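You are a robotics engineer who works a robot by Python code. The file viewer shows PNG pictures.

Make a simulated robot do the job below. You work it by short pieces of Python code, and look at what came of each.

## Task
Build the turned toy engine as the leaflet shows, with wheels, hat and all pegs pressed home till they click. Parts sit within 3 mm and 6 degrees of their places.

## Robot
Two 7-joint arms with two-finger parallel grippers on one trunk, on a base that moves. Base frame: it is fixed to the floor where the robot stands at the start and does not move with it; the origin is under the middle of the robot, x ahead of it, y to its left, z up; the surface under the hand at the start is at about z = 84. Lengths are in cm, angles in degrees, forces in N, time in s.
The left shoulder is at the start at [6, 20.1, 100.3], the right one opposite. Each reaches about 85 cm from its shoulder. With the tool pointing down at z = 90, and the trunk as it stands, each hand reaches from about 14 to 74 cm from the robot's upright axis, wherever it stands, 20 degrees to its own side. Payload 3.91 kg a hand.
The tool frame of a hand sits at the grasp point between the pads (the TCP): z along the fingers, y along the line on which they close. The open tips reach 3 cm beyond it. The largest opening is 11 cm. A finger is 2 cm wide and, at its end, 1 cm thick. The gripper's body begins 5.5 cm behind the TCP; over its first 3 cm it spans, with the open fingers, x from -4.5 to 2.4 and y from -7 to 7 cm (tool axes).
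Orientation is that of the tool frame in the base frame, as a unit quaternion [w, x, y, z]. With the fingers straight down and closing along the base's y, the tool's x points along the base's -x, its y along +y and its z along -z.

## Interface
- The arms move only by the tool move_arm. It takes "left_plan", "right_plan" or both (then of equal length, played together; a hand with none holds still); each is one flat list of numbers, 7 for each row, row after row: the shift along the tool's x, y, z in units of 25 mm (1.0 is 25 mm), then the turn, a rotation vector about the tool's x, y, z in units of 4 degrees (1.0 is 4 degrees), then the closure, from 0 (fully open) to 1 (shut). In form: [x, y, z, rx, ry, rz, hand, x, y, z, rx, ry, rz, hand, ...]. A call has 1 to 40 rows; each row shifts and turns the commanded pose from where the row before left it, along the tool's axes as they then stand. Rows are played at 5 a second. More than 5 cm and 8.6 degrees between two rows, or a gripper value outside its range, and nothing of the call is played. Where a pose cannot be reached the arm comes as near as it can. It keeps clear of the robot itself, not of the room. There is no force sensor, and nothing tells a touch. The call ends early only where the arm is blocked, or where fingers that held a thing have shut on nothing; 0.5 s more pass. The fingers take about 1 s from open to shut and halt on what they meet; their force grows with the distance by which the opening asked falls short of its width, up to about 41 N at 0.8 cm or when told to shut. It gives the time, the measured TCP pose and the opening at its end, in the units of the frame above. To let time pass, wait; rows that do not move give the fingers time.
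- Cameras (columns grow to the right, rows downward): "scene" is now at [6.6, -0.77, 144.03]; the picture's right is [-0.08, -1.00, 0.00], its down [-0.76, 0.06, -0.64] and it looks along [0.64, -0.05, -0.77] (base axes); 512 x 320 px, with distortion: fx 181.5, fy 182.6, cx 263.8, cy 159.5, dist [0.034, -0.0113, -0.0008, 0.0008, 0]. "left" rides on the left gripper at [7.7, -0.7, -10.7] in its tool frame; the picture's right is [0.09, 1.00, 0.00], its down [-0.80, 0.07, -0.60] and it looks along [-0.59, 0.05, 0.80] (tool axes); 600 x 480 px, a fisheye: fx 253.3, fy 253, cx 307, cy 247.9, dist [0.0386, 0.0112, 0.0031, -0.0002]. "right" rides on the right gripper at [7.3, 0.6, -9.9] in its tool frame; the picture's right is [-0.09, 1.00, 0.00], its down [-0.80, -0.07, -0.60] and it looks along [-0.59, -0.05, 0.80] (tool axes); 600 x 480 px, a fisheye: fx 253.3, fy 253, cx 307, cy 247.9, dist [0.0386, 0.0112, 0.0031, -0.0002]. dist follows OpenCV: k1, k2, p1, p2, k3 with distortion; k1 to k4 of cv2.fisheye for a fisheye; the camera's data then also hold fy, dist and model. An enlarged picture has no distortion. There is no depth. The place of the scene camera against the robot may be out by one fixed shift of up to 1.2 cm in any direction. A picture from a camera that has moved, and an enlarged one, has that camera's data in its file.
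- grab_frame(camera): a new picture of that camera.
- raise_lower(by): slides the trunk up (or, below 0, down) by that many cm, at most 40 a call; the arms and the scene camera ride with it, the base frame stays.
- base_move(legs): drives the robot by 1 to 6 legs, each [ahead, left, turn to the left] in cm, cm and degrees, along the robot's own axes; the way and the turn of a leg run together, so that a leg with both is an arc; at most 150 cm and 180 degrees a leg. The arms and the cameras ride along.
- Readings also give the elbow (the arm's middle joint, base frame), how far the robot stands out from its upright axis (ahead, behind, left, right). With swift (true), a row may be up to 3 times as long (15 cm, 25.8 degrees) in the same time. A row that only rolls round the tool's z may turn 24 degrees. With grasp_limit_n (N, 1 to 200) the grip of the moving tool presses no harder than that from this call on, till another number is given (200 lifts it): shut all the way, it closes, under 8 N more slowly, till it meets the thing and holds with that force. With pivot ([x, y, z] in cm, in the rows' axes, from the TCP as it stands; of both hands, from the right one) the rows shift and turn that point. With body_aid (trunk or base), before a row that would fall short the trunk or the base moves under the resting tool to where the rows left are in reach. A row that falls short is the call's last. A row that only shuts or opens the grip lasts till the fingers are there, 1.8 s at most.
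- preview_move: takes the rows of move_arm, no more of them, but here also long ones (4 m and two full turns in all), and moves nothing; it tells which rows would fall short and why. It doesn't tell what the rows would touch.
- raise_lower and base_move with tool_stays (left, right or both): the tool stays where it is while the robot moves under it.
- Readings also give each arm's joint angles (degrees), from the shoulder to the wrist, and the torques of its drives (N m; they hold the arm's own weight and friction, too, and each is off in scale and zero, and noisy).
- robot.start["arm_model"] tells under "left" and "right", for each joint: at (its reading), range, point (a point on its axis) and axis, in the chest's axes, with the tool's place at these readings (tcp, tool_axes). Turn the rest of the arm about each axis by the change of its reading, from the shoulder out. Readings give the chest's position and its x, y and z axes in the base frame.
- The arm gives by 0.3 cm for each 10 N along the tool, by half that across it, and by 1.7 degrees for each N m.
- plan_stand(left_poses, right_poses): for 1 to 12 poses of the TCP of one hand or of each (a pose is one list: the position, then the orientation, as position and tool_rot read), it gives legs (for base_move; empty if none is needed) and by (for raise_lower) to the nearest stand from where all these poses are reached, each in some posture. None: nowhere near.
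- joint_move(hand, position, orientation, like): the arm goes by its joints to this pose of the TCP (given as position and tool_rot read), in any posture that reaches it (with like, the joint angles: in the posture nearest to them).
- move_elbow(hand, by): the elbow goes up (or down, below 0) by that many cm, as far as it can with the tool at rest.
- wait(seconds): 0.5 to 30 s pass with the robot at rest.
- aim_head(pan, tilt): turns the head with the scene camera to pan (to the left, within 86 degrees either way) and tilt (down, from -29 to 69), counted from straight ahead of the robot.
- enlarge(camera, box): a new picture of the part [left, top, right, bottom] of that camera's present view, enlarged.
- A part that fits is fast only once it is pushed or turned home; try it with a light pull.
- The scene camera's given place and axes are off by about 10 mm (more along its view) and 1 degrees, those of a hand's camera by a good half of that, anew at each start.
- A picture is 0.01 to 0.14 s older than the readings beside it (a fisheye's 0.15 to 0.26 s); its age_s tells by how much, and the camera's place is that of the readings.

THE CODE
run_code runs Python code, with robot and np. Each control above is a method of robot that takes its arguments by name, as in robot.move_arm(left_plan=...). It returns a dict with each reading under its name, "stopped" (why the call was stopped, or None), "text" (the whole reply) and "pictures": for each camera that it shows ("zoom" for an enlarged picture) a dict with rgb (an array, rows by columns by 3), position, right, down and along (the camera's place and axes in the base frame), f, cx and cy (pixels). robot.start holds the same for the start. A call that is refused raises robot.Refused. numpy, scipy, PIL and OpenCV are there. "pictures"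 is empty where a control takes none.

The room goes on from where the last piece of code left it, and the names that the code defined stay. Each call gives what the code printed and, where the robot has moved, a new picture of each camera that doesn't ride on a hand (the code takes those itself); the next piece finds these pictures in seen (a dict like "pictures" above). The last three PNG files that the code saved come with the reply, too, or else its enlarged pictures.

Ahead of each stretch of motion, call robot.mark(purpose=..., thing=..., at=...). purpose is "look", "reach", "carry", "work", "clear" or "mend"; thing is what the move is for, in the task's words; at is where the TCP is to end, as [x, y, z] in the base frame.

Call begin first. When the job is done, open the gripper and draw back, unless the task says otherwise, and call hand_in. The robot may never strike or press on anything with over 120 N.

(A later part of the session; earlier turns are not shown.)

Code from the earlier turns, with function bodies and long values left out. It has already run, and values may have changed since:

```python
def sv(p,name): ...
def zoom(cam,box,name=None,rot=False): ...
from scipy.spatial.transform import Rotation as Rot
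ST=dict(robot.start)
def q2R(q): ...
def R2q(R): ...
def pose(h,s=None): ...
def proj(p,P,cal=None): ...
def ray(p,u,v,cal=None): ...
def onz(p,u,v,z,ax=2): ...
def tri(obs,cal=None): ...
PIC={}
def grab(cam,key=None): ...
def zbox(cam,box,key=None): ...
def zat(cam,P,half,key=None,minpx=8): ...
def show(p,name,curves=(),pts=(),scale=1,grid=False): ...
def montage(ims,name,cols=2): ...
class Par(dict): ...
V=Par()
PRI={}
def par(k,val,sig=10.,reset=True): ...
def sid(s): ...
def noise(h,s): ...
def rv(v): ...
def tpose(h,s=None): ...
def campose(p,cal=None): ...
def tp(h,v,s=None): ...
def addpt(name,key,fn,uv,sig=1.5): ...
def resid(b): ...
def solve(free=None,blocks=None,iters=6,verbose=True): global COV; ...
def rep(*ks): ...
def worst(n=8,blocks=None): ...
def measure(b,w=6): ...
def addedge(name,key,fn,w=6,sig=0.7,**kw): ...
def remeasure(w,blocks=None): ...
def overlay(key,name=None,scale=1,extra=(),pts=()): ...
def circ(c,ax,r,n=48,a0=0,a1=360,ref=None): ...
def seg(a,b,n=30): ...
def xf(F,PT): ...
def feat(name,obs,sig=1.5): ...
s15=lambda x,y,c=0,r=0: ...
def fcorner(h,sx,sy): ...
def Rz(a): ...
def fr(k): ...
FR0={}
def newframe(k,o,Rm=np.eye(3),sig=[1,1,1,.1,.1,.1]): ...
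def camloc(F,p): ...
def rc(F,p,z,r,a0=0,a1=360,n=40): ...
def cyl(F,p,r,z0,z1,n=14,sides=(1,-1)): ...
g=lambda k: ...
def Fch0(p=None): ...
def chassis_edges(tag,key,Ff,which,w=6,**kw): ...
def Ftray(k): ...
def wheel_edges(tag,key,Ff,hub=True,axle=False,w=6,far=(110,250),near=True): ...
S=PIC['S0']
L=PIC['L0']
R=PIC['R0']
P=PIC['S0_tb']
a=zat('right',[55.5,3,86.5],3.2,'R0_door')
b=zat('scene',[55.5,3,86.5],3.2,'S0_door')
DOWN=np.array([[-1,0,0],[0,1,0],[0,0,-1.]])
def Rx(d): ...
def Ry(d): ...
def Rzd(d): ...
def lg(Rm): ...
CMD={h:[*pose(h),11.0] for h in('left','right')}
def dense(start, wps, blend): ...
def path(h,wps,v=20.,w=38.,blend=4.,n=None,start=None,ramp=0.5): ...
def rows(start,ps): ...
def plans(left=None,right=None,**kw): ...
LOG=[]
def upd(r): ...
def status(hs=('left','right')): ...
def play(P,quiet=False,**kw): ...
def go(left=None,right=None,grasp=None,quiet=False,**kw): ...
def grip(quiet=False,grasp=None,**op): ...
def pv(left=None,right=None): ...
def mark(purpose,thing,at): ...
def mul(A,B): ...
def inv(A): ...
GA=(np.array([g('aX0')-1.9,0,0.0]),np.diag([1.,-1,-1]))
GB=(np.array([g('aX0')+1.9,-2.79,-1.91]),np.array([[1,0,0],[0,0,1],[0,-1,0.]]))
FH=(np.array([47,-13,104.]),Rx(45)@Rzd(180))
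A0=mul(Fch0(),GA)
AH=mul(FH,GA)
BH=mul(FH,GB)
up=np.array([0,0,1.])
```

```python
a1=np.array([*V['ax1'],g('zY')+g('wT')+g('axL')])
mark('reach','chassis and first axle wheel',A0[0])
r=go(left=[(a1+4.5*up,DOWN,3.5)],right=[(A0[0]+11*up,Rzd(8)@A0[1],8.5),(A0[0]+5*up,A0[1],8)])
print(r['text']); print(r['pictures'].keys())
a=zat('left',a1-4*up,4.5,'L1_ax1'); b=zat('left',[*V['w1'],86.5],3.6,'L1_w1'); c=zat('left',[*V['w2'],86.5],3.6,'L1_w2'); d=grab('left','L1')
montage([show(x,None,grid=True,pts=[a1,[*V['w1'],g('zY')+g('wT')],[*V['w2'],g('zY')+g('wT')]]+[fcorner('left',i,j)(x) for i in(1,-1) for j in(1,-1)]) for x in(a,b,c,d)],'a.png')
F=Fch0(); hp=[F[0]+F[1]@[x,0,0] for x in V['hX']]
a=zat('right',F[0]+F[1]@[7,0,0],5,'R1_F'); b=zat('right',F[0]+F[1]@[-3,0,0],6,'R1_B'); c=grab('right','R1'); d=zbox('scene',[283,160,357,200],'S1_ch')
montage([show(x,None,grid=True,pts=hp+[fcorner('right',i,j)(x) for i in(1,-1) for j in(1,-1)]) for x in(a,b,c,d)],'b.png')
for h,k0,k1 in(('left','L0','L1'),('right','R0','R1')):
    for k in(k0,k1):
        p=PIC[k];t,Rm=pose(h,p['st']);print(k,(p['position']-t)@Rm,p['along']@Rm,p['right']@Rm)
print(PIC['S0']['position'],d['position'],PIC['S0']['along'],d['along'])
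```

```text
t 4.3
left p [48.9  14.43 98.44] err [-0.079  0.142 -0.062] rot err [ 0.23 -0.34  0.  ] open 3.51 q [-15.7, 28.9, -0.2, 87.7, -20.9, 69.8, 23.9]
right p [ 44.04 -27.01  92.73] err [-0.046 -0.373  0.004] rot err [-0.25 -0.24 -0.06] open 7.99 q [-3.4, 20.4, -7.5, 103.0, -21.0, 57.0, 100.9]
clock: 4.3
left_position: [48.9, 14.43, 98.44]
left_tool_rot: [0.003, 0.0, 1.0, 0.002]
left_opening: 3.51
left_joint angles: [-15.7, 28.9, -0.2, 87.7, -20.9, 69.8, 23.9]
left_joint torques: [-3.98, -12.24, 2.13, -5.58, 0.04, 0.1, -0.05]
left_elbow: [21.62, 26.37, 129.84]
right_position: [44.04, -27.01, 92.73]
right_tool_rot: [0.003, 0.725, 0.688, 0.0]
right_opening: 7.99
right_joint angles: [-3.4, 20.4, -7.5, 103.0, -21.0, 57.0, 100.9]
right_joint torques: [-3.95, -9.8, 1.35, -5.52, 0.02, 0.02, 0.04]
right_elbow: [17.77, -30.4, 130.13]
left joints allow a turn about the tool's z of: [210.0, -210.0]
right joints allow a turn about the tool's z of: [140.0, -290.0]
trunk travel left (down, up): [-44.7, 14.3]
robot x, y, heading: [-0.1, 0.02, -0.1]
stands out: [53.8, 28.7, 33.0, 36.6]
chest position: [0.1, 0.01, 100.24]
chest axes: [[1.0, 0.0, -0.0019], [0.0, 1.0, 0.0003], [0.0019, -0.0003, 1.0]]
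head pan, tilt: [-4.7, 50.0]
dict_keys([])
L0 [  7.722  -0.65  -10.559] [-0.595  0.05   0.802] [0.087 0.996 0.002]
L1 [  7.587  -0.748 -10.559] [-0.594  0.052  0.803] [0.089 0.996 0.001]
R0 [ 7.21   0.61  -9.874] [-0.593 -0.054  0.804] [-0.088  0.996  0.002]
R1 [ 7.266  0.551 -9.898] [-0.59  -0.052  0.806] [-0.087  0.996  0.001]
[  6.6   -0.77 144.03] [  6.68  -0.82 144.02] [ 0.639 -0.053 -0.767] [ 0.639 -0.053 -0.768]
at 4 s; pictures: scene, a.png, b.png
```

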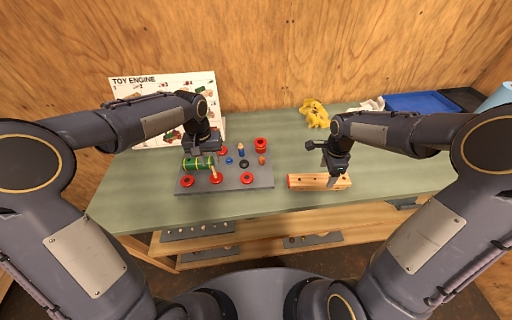

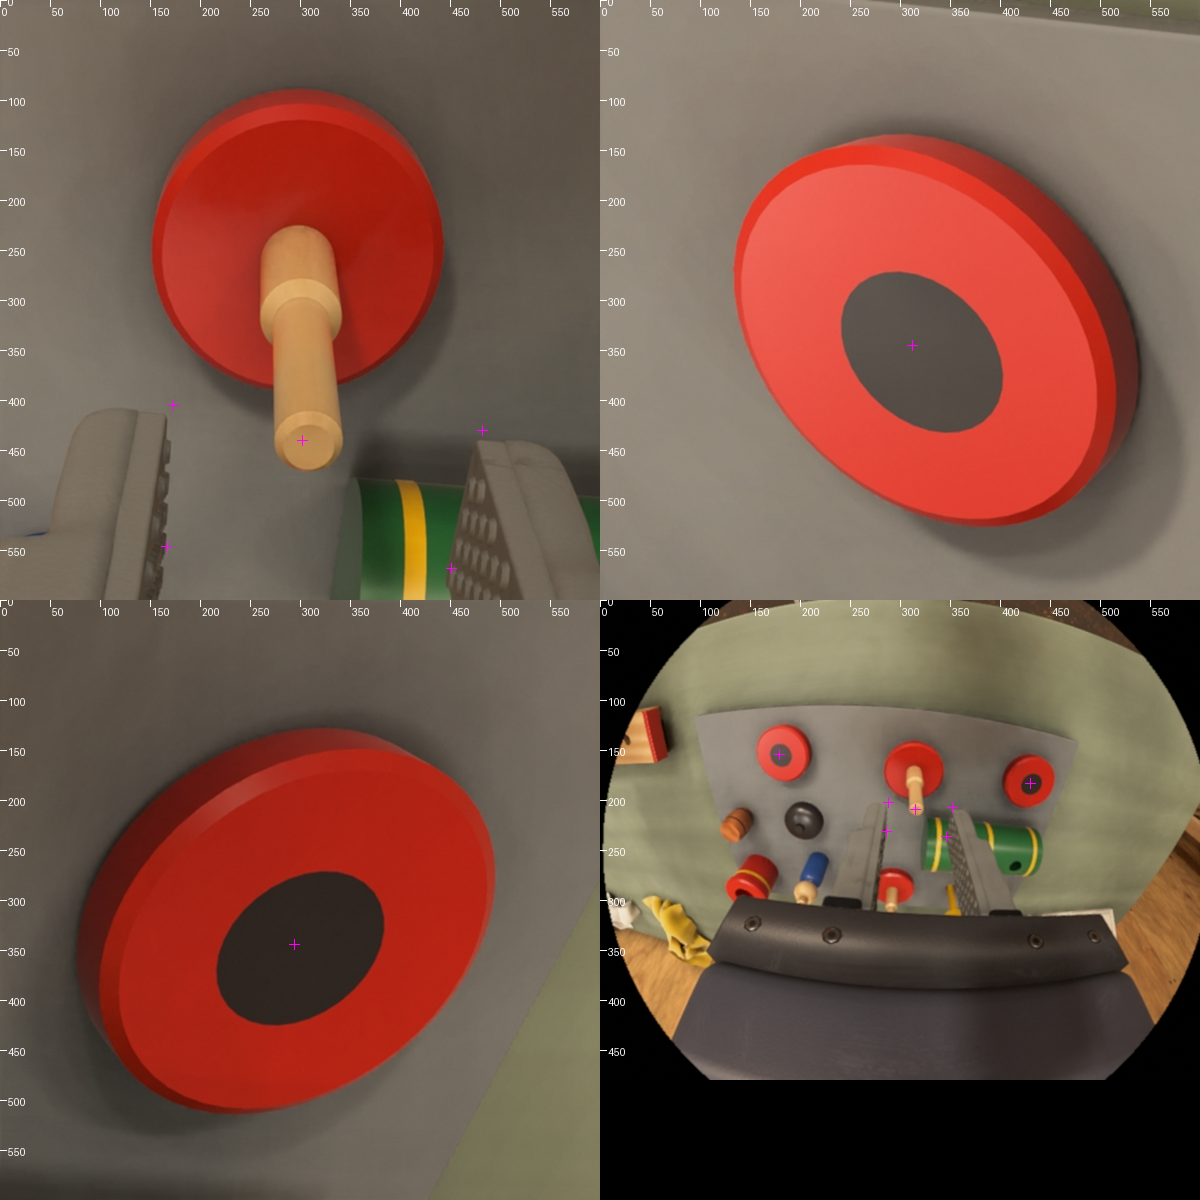

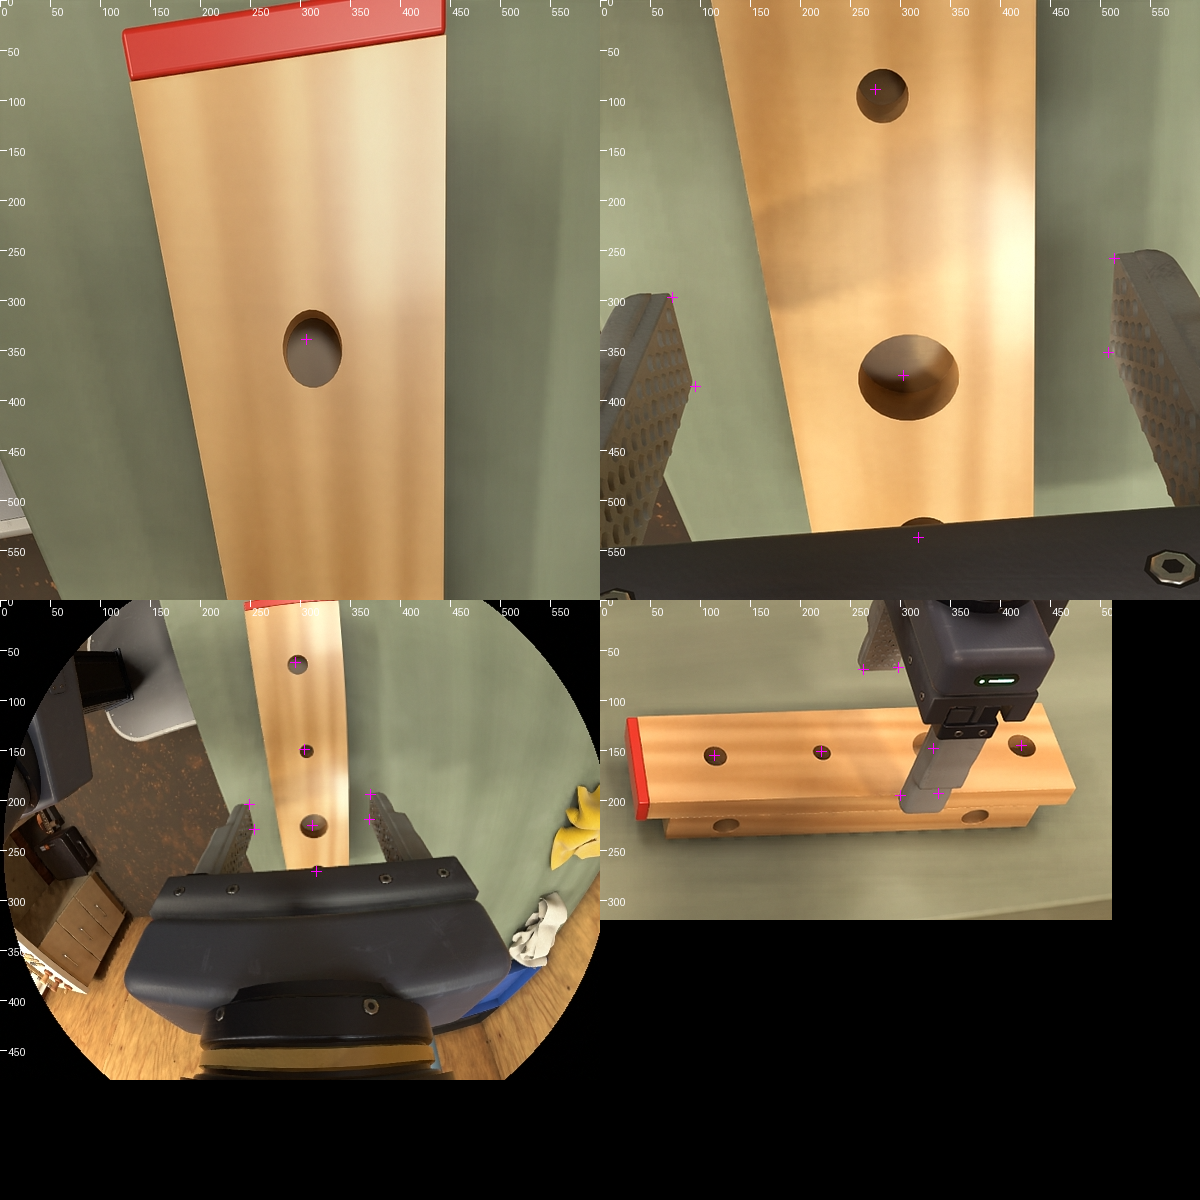

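```python
NOM={}
def getM(p):
    if '_M' not in p:
        M=np.stack([p['right'],p['down'],p['along']],1); U,_,Vt=np.linalg.svd(M); p['_M']=U@Vt
    return p['_M']
def renom():
    for h in('left','right'):
        d={sid(p['st']):p for p in PIC.values() if p['cam']==h}
        rel=[mul(inv(pose(h,p['st'])),(p['position'],getM(p))) for p in d.values()]
        NOM[h]=(np.mean([x[0] for x in rel],0),Rot.from_matrix([x[1] for x in rel]).mean().as_matrix())
        for s,p in d.items():
            T=mul((np.array(p['position']),getM(p)),inv(NOM[h])); t,Rm=pose(h,p['st']); noise(h,p['st'])
            PRI['n_%s_%s'%(h,s)]=(np.r_[(T[0]-t)/2,lg(T[1]@Rm.T)/2],np.array([.04]*3+[.0013]*3))
renom(); MNT={h:NOM[h] for h in NOM}
def noise(h,s):
    k='n_%s_%s'%(h,sid(s))
    if k not in V: par(k,np.zeros(6),[.05]*3+[.0015]*3)
    return V[k]
def mount(h):
    c=V['cal_'+h]; return mul(MNT[h],(c[:3],rv(c[3:])))
def campose(p,cal=None):
    if p['cam']!='scene': return mul(tpose(p['cam'],p['st']),mount(p['cam']))
    M=getM(p); c=V['cal_scene']; n=noise('scene',p['st'])
    return np.array(p['position'])+M@c[:3]+n[:3], rv(n[3:])@M@rv(c[3:])
addpt('ax1','L1_ax1',lambda p:V['p_ax1'],(308,446),2); addpt('w1','L1_w1',lambda p:V['p_w1'],(320,350),4); addpt('w2','L1_w2',lambda p:V['p_w2'],(301,347),4)
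addpt('fc+-','L1_ax1',fcorner('left',1,-1),(167,413),3); addpt('fc++','L1_ax1',fcorner('left',1,1),(479,439),3); addpt('fc-+','L1_ax1',fcorner('left',-1,1),(447,580),4)
addpt('h1','R1_F',lambda p:V['p_h1'],(312,348),2); addpt('h2','R1_B',lambda p:V['p_h2'],(282,96),2); addpt('h3','R1_B',lambda p:V['p_h3'],(308,379),3)
for n,sx,sy,uv in(('a',1,-1,(70,293)),('b',-1,-1,(92,384)),('c',1,1,(514,254)),('d',-1,1,(509,350))): addpt('fc'+n,'R1_B',fcorner('right',sx,sy),uv,2.5)
solve()
wheel_edges('ax1_','L1_ax1',Ftray('ax1'),hub=False,axle=True); wheel_edges('w1_','L1_w1',Ftray('w1')); wheel_edges('w2_','L1_w2',Ftray('w2'))
chassis_edges('ch_','R1_F',Fch0,'h1 tR tL',5); chassis_edges('ch_','R1_B',Fch0,'h2 h3 tR tL',5,mask=lambda uv:uv[:,1]<500)
chassis_edges('ch_','S1_ch',Fch0,'h1 h2 h4 aFL aBL tB tR tL bL vBL dBL wFL wBL',4,mask=lambda uv:~((uv[:,0]>290)&(uv[:,0]<435)&(uv[:,1]<135)|(uv[:,0]>295)&(uv[:,0]<365)&(uv[:,1]<215)))
for w in(4,3):
    solve(); remeasure(w)
solve(); worst()
rep('cal_scene','cal_left','cal_right','fing','zT','zY','ch0',*'cL cW cD cH bL bW aX aX0 bX0 aZ aR hX hR wR wT wC hubR axR axR2 axL w1 w2 ax1 ax2'.split(),*[k for k in V if k.startswith('n_')])
print(mount('left')[0],mount('right')[0])
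ims=[zat('left',P,hf,'L1_'+n) for n,P,hf in(('door',[55.1,3.5,86.5],3),('barrel',[55,-4,87.5],3),('driver',[60.6,4.5,89],4.5),('cab',[62.9,-4,88.5],4.2))]
montage([show(x,None,grid=True) for x in ims],'a.png')
montage([overlay(k) for k in('L1_ax1','L1_w1','R1_F','R1_B')],'b.png')
x=zat('left',[56,22.5,88],6.5,'L1_boiler')
```

```text
rms 0.54 n 147 it 4
rms 0.56 n 153 it 5
rms 0.56 n 153 it 3
rms 0.51 n 153 it 2
[(1.73, ('ax1', 'R0_tm')), (1.37, ('ax1', 'L1_ax1')), (1.29, ('ax2_axt', 'R0_tb')), (1.29, ('ax1_axt', 'L1_ax1')), (1.28, ('fc-', 'S0_rf-1')), (1.27, ('fc-', 'S0_lf1')), (1.07, ('w1_side', 'L1_w1')), (1.01, ('ax1_axt', 'R0_tm'))]
cal_scene [ 0.949 -1.072 -0.728  0.007 -0.012  0.007] +- [0.081 0.122 0.127 0.001 0.001 0.001]
cal_left [-0.55  -0.382  0.941  0.004 -0.001 -0.002] +- [0.022 0.086 0.125 0.001 0.001 0.001]
cal_right [-0.159  0.693 -2.319  0.002  0.     0.006] +- [0.028 0.087 0.124 0.001 0.001 0.001]
fing [0.984 0.095 3.073] +- [0.011 0.02  0.14 ]
zT [83.895] +- [0.154]
zY [85.777] +- [0.154]
ch0 [ 44.225 -24.955   1.522] +- [0.033 0.189 0.001]
cL [11.285] +- [0.186]
cW [2.797] +- [0.004]
cD [1.586] +- [0.017]
cH [3.822] +- [0.016]
bL [9.98] +- [0.013]
bW [2.784] +- [0.005]
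aX [6.799] +- [0.01]
aX0 [0.12] +- [0.186]
bX0 [0.119] +- [0.186]
aZ [2.55] +- [0.013]
aR [0.695] +- [0.005]
hX [ 7.413  1.615 -4.486 -9.285] +- [0.186 0.186 0.186 0.186]
hR [0.626 0.476 1.124 0.724] +- [0.003 0.003 0.003 0.004]
wR [2.592] +- [0.003]
wT [1.434] +- [0.012]
wC [0.206] +- [0.007]
hubR [1.092] +- [0.002]
axR [0.447] +- [0.002]
axR2 [0.652] +- [0.002]
axL [6.799] +- [0.01]
w1 [47.807  2.465] +- [0.035 0.024]
w2 [48.544 25.338] +- [0.051 0.037]
ax1 [48.933 14.345] +- [0.043 0.028]
ax2 [63.461 13.301] +- [0.052 0.033]
n_scene_0.00 [-0.003 -0.    -0.    -0.     0.    -0.   ] +- [0.029 0.028 0.028 0.001 0.001 0.001]
n_right_0.00 [ 0.079 -0.055  0.019 -0.001 -0.001 -0.001] +- [0.031 0.03  0.028 0.001 0.001 0.001]
n_left_0.00 [-0.076  0.068 -0.008  0.001 -0.002 -0.   ] +- [0.03  0.03  0.028 0.001 0.001 0.001]
n_left_4.30 [ 0.062 -0.072 -0.036 -0.001  0.002  0.   ] +- [0.027 0.026 0.027 0.001 0.001 0.001]
n_right_4.30 [-0.05   0.092  0.024  0.001 -0.     0.001] +- [0.034 0.033 0.028 0.001 0.001 0.001]
n_scene_4.30 [ 0.004 -0.     0.001  0.    -0.     0.   ] +- [0.029 0.028 0.028 0.001 0.001 0.001]
[ 7.352 -1.226 -9.577] [  8.067   0.497 -12.164]
at 4 s; pictures: a.png, b.png
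```

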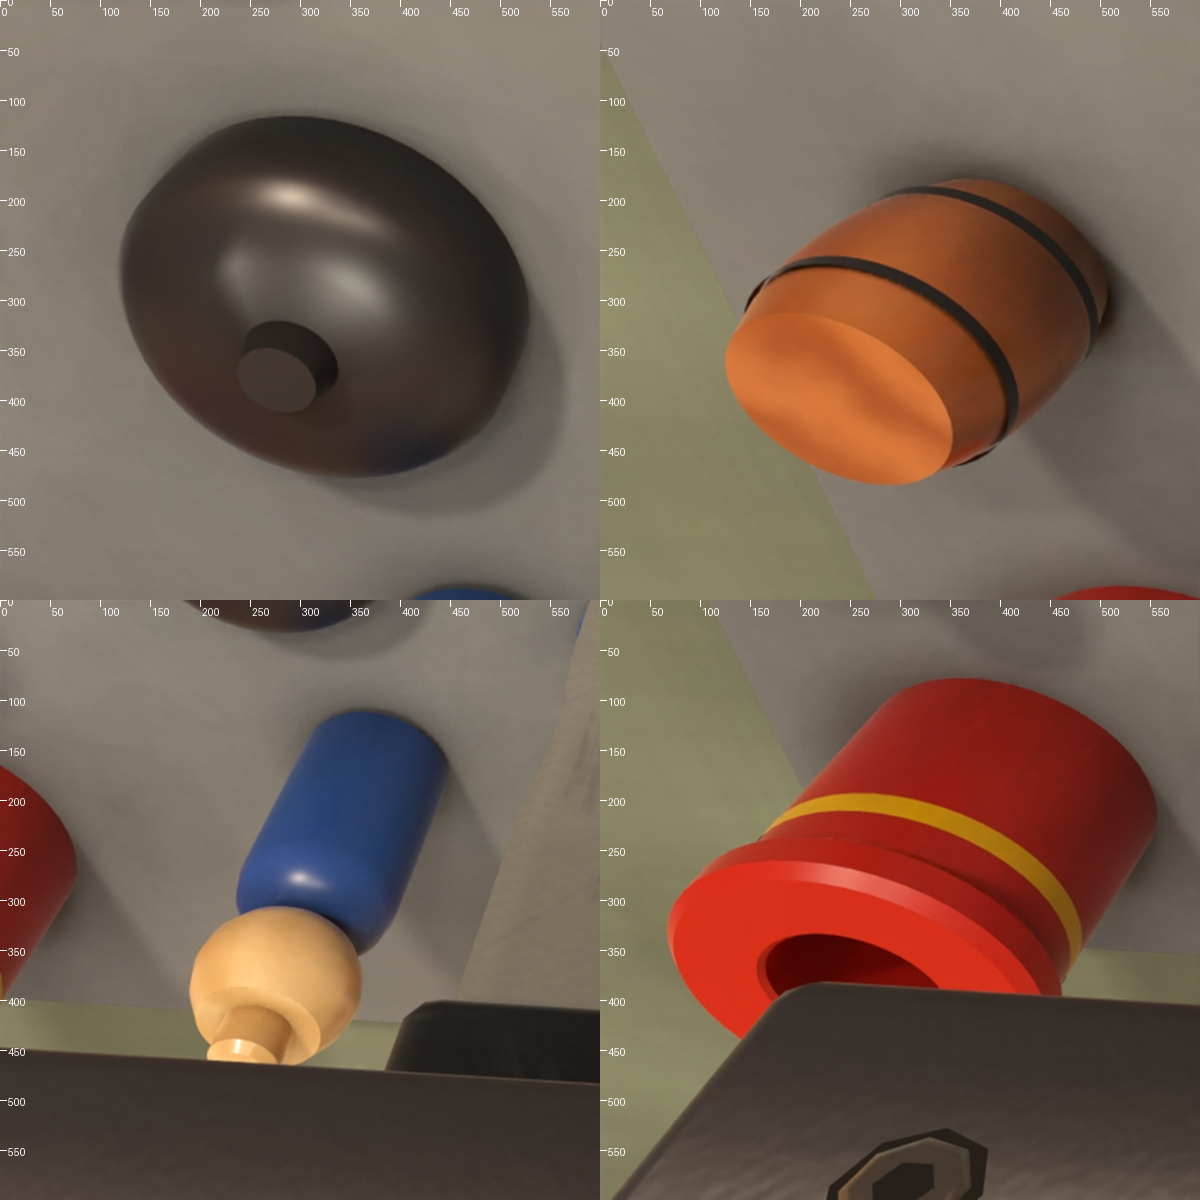

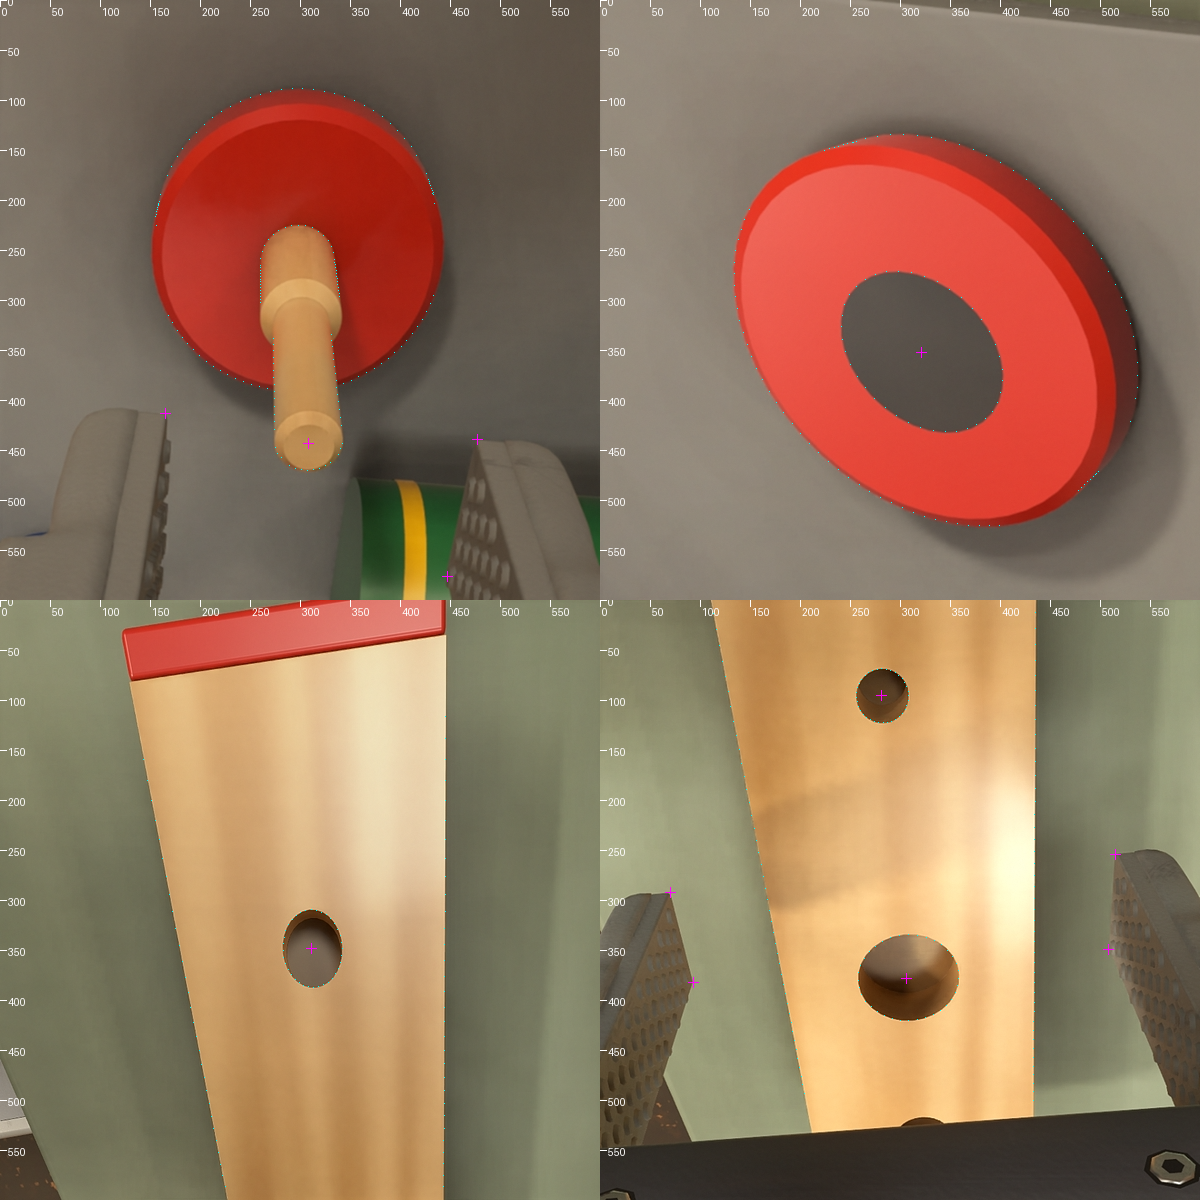

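```python
d=g('aX0'); V['hX']-=d; V['cL']+=d; V['bX0']-=d; V['ch0'][:2]+=d*np.array([np.cos(V['ch0'][2]),np.sin(V['ch0'][2])]); par('aX0',0,1e-6)
for k in('hX','cL','bX0','ch0'): PRI[k]=(V[k].copy(),PRI[k][1])
def rebase(*hs):
    for h in hs: CMD[h][0],CMD[h][1]=tpose(h)
GA=(np.array([-1.9,0,0.0]),GA[1]); GB=(np.array([1.9,-2.8,-1.9]),GB[1])
rebase('left','right')
A0=mul(Fch0(),GA); a1=np.array([*V['ax1'],g('zY')+g('wT')+g('axL')])
mark('reach','chassis and first axle wheel',A0[0])
go(left=[(a1,DOWN,2.6)],right=[(A0[0],A0[1],7.4)],v=12)
grip(left=0,right=0)
a=zat('left',a1-5*up,4,'L2_ax1'); b=zat('left',[*V['w1'],86.5],3.6,'L2_w1'); c=zat('left',[*V['w2'],86.5],3.6,'L2_w2')
F=Fch0(); d=zat('right',F[0]+F[1]@[7,0,0],4,'R2_F'); e=zat('right',F[0]+F[1]@[-1,0,0],5,'R2_B')
montage([show(x,None,grid=True,pts=[a1,[*V['w1'],g('zY')+g('wT')]]+[F[0]+F[1]@[x,0,0] for x in V['hX']]) for x in(a,b,d,e)],'a.png')
```

```text
t 6.0
left p [48.78 14.26 94.23] err [-0.153 -0.085  0.22 ] rot err [-0.11  0.23  0.  ] open 2.65 q [-14.3, 31.8, -0.8, 91.5, -21.2, 63.3, 24.3]
right p [ 44.2  -26.65  88.04] err [0.061 0.083 0.324] rot err [ 0.    0.16 -0.13] open 7.42 q [-2.1, 25.9, -8.6, 105.5, -21.8, 49.0, 101.7]
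t 7.0
left p [48.83 14.23 94.05] err [-0.103 -0.115  0.04 ] rot err [-0.11  0.34  0.  ] open 0.79 q [-14.3, 32.0, -0.8, 91.1, -21.1, 63.5, 24.2]
right p [ 44.18 -26.67  88.06] err [0.041 0.063 0.344] rot err [-0.08  0.24 -0.13] open 5.6 q [-2.1, 25.9, -8.6, 105.4, -21.8, 49.1, 101.6]
at 7 s; pictures: scene, a.png
```

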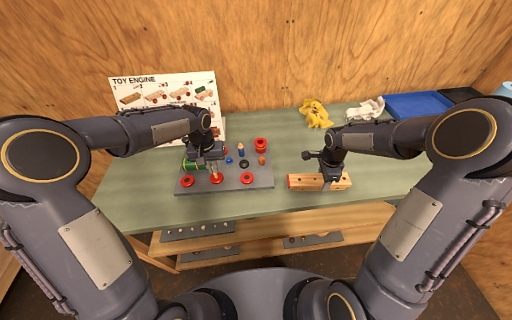

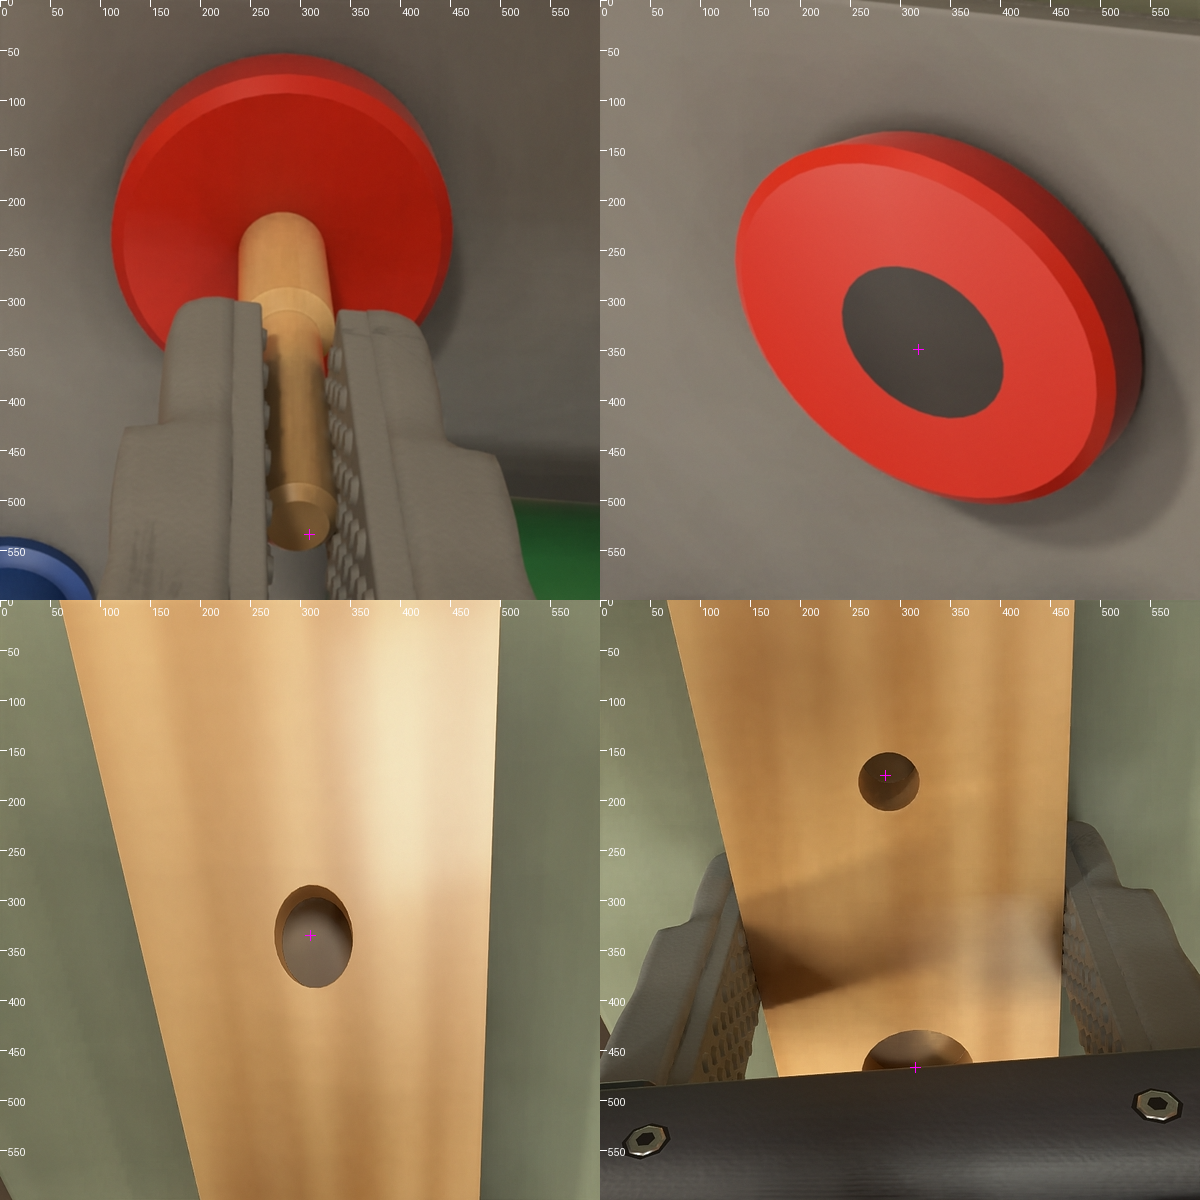

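```python
P1=np.array([54.1,-14.0,92.05]); RW=np.array([49,-31.5,99.])
mark('carry','first axle wheel',P1)
Pl=path('left',[(a1+7*up,DOWN,0),(P1+8.5*up,DOWN,0),(P1+1.2*up,DOWN,0)],blend=5)
Pl+=path('left',[(P1,DOWN,0)],v=3,start=Pl[-1],ramp=.2)
Pr=path('right',[(A0[0]+6*up,A0[1],0),(RW,DOWN,0)],blend=3); Pr+=[Pr[-1]]*(len(Pl)-len(Pr))
print(len(Pl),len(Pr))
play({'left':Pl,'right':Pr})
a=zat('left',P1-5*up,4,'L3_ax1'); b=grab('left','L3'); c=grab('right','R3'); d=zat('right',P1-5*up,5,'R3_ax1')
montage([show(x,None,grid=True) for x in(a,b,c,d)],'a.png'); print(ST['left_joint torques'])
```

```text
16 16
STOPPED clock: 8.9
left_position: [51.24, 1.9, 100.92]
left_tool_rot: [-0.003, 0.0, 1.0, -0.001]
left_opening: 0.79
left_joint angles: [-27.1, 41.2, 2.1, 70.8, -19.0, 78.7, 34.4]
left_joint torques: [-4.5, -14.4, 2.09, -5.74, 0.06, 0.04, -0.04]
left_elbow: [25.83, 19.58, 127.66]
right_position: [45.7, -28.22, 95.52]
right_tool_rot: [-0.003, 0.533, 0.846, 0.001]
right_opening: 0.02
right_joint angles: [0.6, 20.5, -3.0, 96.4, -21.0, 63.7, 70.5]
right_joint torques: [-3.59, -10.07, 1.69, -6.03, 0.13, 0.12, -0.02]
right_elbow: [18.25, -31.06, 129.73]
left joints allow a turn about the tool's z of: [230.0, -180.0]
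right joints allow a turn about the tool's z of: [110.0, -260.0]
trunk travel left (down, up): [-44.7, 14.3]
robot x, y, heading: [-0.1, 0.02, -0.1]
stands out: [56.5, 28.7, 29.5, 37.5]
chest position: [0.11, -0.02, 100.24]
chest axes: [[1.0, 0.0, -0.002], [0.0, 1.0, 0.0006], [0.002, -0.0006, 1.0]]
head pan, tilt: [-4.7, 50.0]
stopped in row 7 (right hand): the held thing left the tool; the commanded pose is now the measured one
t 8.9
left p [ 51.24   1.9  100.92] err [-2.86 15.9   8.87] rot err [-0.11  0.34  0.  ] open 0.79 q [-27.1, 41.2, 2.1, 70.8, -19.0, 78.7, 34.4]
right p [ 45.7  -28.22  95.52] err [-3.3   3.28 -3.48] rot err [  0.12   0.36 -64.42] open 0.02 q [0.6, 20.5, -3.0, 96.4, -21.0, 63.7, 70.5]
Traceback (most recent call last):
  File "code18", line 8, in <module>
    play({'left':Pl,'right':Pr})
    ~~~~^^^^^^^^^^^^^^^^^^^^^^^^
  File "code14", line 54, in play
    if r['stopped']: raise RuntimeError('stopped')
                     ^^^^^^^^^^^^^^^^^^^^^^^^^^^^^
RuntimeError: stopped
at 9 s; pictures: scene
```

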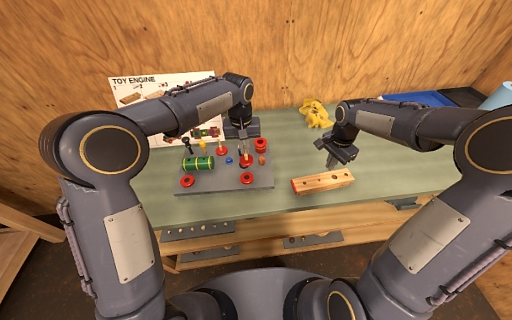

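```python
rebase('left','right')
for s in LOG: print(s['clock'],s['right_joint torques'],s['right_opening'])
a=zbox('scene',[280,155,365,205],'S3_ch'); b=grab('right','R3'); c=grab('left','L3'); d=zat('left',[43,-25,86],9,'L3_ch')
show(a,'a.png',scale=2,grid=True); montage([show(x,None,grid=True) for x in(b,c,d)],'b.png')
```

```text
4.3 [-3.95, -9.8, 1.35, -5.52, 0.02, 0.02, 0.04] 7.99
6.0 [-4.43, -10.61, 1.39, -5.01, 0.02, 0.02, 0.03] 7.42
7.0 [-4.15, -10.08, 0.8, -4.1, -0.12, -0.25, 0.13] 5.6
8.9 [-3.59, -10.07, 1.69, -6.03, 0.13, 0.12, -0.02] 0.02
at 9 s; pictures: a.png, b.png
```

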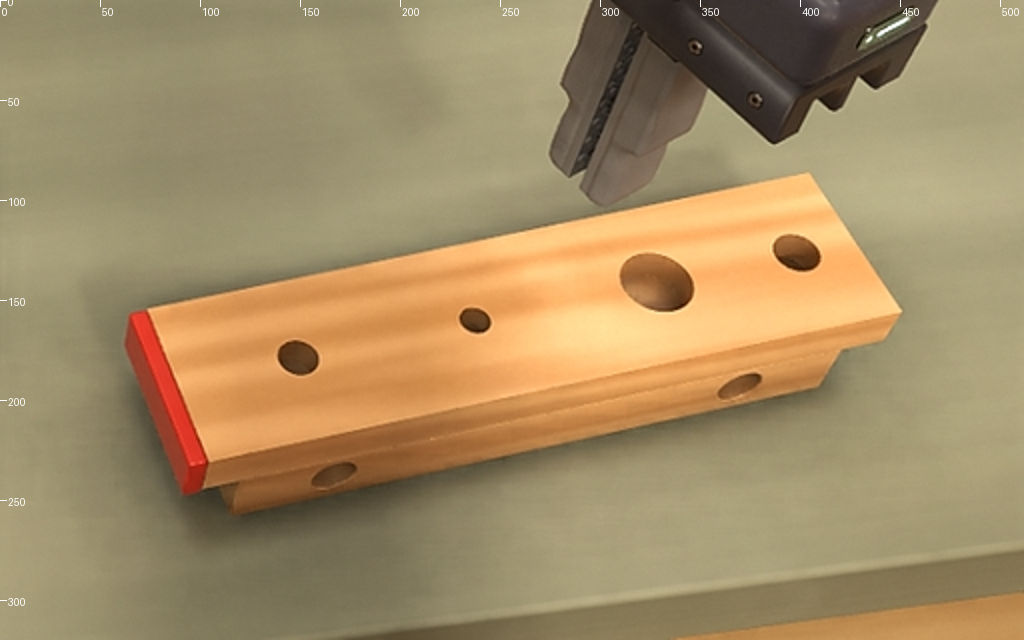

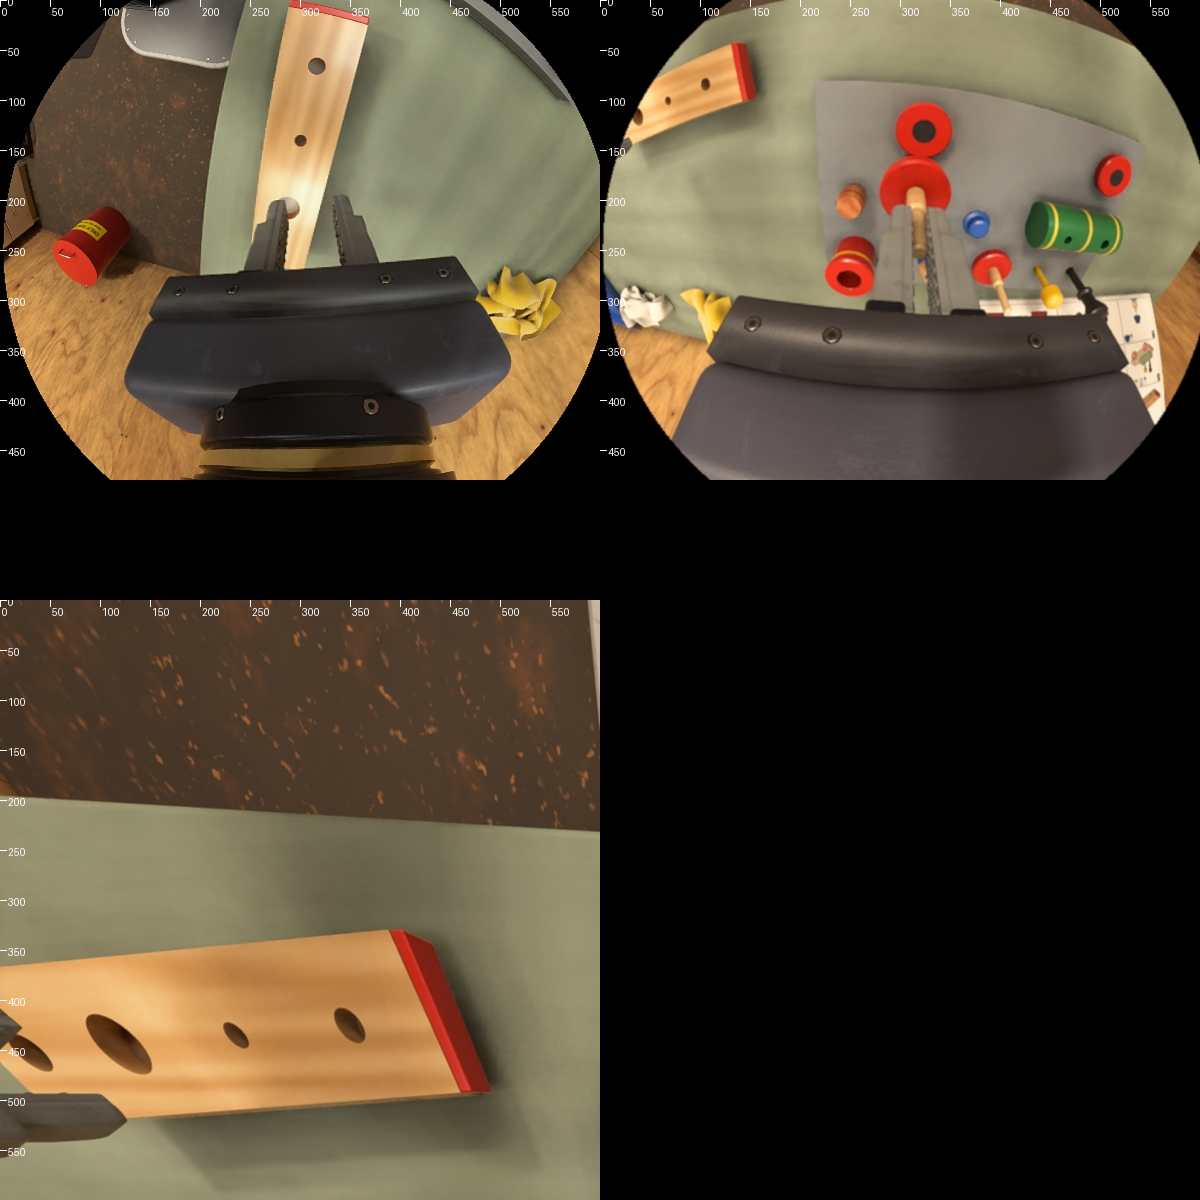

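```python
p=PIC['S3_ch']; zt=g('zT')+g('cH')
h1=onz(p,298/2-.25,357/2-.25,zt); h4=onz(p,797/2-.25,252/2-.25,zt); d=(h1-h4); print(np.linalg.norm(d),V['hX'][0]-V['hX'][3]); d/=np.linalg.norm(d)
c=h1-d*V['hX'][0]; par('ch1',[c[0],c[1],np.arctan2(d[1],d[0])],[1,1,.1])
def Fflat(k,dz=lambda:g('cH')): return lambda p=None:(np.array([V[k][0],V[k][1],g('zT')+dz()]),Rz(V[k][2]))
chassis_edges('ch_','S3_ch',Fflat('ch1'),'h1 h2 h3 h4 aFL aBL tB tR tL bL vBL dBL wFL wBL',4)
solve(free=lambda n:n=='ch1',blocks=lambda k:k[1]=='S3_ch'); print(V['ch0'],V['ch1'],np.degrees(V['ch1'][2]-V['ch0'][2]))
print('grasp point then/now',A0[0],mul(Fflat('ch1')(),GA)[0])
for i,q in enumerate(Pr[:8]): print(i+1,q[0],np.degrees(lg(q[1]@A0[1].T))[2].round(1),q[2], Pl[i][0])
print(np.array(rows([A0[0],A0[1],0],Pr)).reshape(-1,7)[:8])
b=grab('right','R3b'); print(b['age_s'],PIC['R3']['age_s']); F=Fflat('ch1')()
c=zat('right',tp('right',[0,0,3]),6,'R3_z'); print(c['age_s'])
montage([show(x,None,grid=True,pts=[F[0]+F[1]@[x_,0,0] for x_ in V['hX']]) for x in(PIC['R3'],b,c)],'a.png')
```

```text
16.72452764569746 16.698762405983516
rms 0.37 n 3 it 1
[ 44.231 -24.836   1.522] [ 43.922 -26.288   1.719] 11.252390930522731
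grasp point then/now [ 44.139 -26.733  87.716] [ 44.202 -28.167  87.716]
1 [ 44.139 -26.733  88.475] 0.0 0.0 [48.933 14.345 94.749]
2 [ 44.139 -26.734  90.752] 0.0 0.0 [48.933 14.345 96.964]
3 [ 44.456 -27.045  93.095] 6.1 0.0 [ 49.159  13.104 100.121]
4 [ 44.844 -27.425  94.105] 13.5 0.0 [ 49.823   9.465 100.931]
5 [ 45.232 -27.805  94.788] 20.9 0.0 [ 50.512   5.685 100.87 ]
6 [ 45.62  -28.185  95.313] 28.3 0.0 [ 51.201   1.905 100.808]
7 [ 46.007 -28.566  95.747] 35.7 0.0 [ 51.89   -1.876 100.747]
8 [ 46.395 -28.946  96.169] 43.1 0.0 [ 52.579  -5.656 100.685]
[[ 0.     0.    -0.304 -0.    -0.    -0.     1.   ]
 [-0.     0.    -0.911 -0.    -0.    -0.002  1.   ]
 [-0.118  0.133 -0.937 -0.    -0.    -1.513  1.   ]
 [-0.161  0.146 -0.404 -0.    -0.    -1.85   1.   ]
 [-0.178  0.124 -0.273 -0.    -0.    -1.85   1.   ]
 [-0.193  0.1   -0.21  -0.    -0.    -1.85   1.   ]
 [-0.204  0.075 -0.174 -0.     0.    -1.85   1.   ]
 [-0.212  0.048 -0.169  0.     0.    -1.85   1.   ]]
0.227 0.227
0.227
at 9 s; pictures: a.png
```

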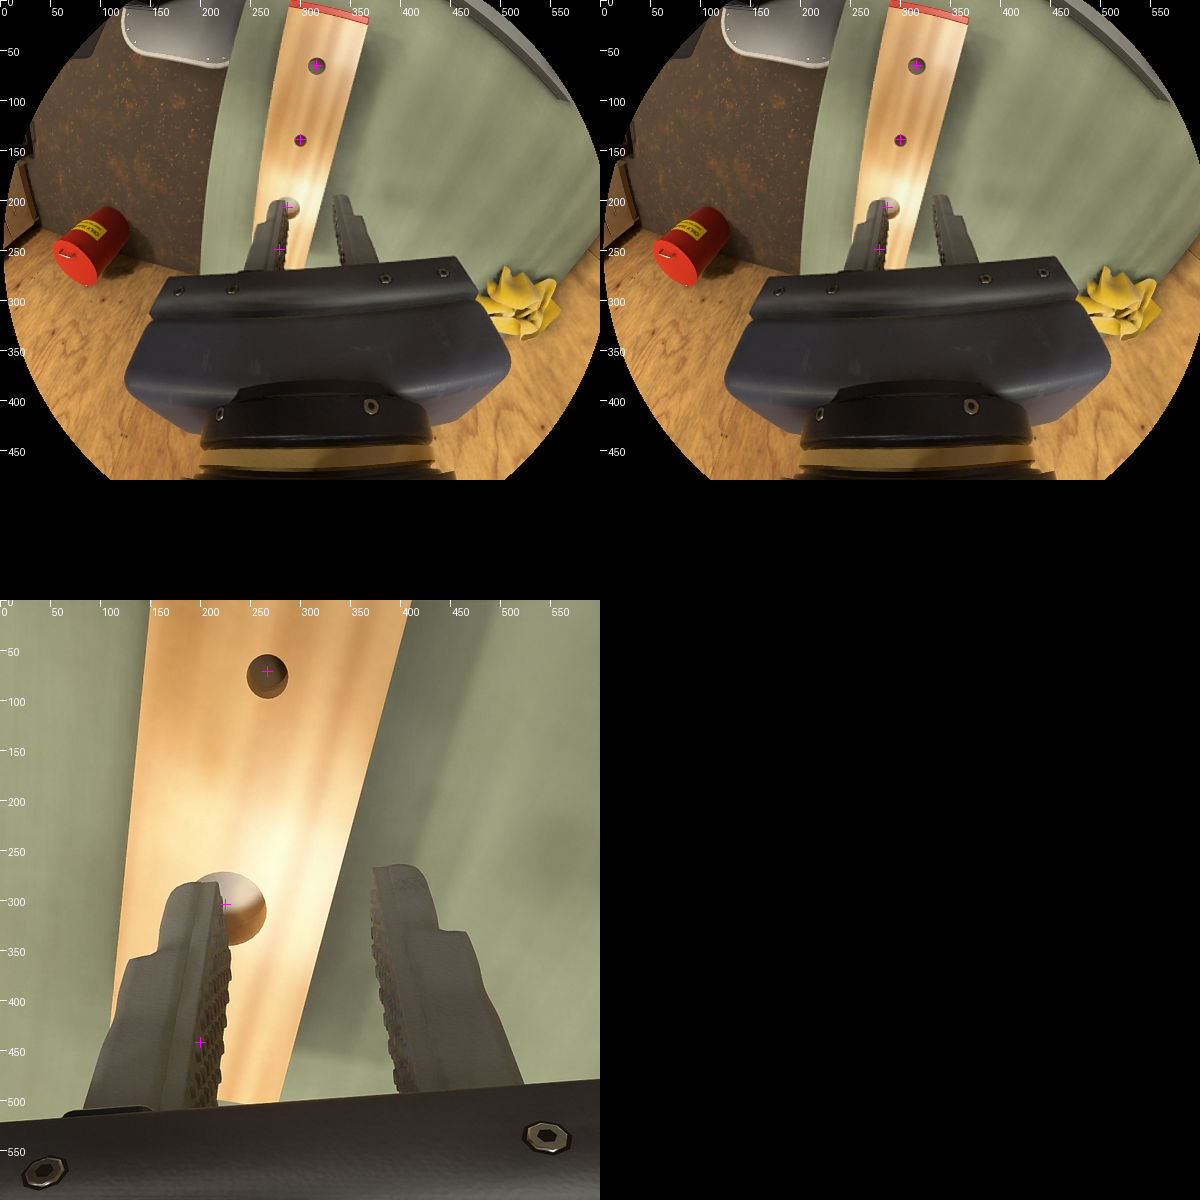

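```python
GA=(np.array([-1.2,0,-0.3]),GA[1]); A1=mul(Fflat('ch1')(),GA)
mark('mend','chassis',A1[0])
CMD['right'][2]=8.0
go(right=[(A1[0]+7*up,A1[1],8),(A1[0],A1[1],8)],v=7,w=20,blend=1.5)
t0=np.array(ST['right_joint torques'])
grip(right=0,grasp=200); print(t0,ST['right_joint torques'])
zat('right',tp('right',[7,0,0]),5,'R4_F')
go(right=[(A1[0]+1.8*up,A1[1],0)],v=3); print(ST['right_joint torques'])
a=zbox('scene',[280,155,365,205],'S5_ch'); b=zat('right',tp('right',[7,0,0]),5,'R5_F'); d=zat('left',[43,-24,86],10,'L5_ch')
show(a,'a.png',scale=2,grid=True); montage([show(x,None,grid=True) for x in(PIC['R4_F'],b,d)],'b.png')
```

```text
t 11.5
right p [ 44.24 -27.5   87.4 ] err [ 0.141 -0.025 -0.016] rot err [0.06 0.25 0.13] open 8.05 q [-0.1, 26.2, -8.0, 105.5, -22.2, 48.3, 89.2]
t 13.0
right p [ 44.27 -27.46  87.43] err [0.171 0.015 0.014] rot err [ 0.01 -0.16  0.29] open 5.57 q [-0.1, 26.0, -8.0, 105.7, -22.2, 47.9, 89.2]
[ -4.71 -10.85   1.45  -4.39  -0.01   0.     0.07] [-3.06, -10.45, 1.01, -4.44, 0.01, -0.24, -0.11]
t 14.3
right p [ 44.09 -27.26  89.18] err [-0.009  0.215 -0.036] rot err [ 0.01 -0.16  0.29] open 5.57 q [-1.1, 24.1, -7.8, 104.8, -21.8, 51.0, 89.1]
[-4.68, -11.76, 1.77, -5.99, 0.15, 0.12, 0.01]
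at 14 s; pictures: scene, a.png, b.png
```

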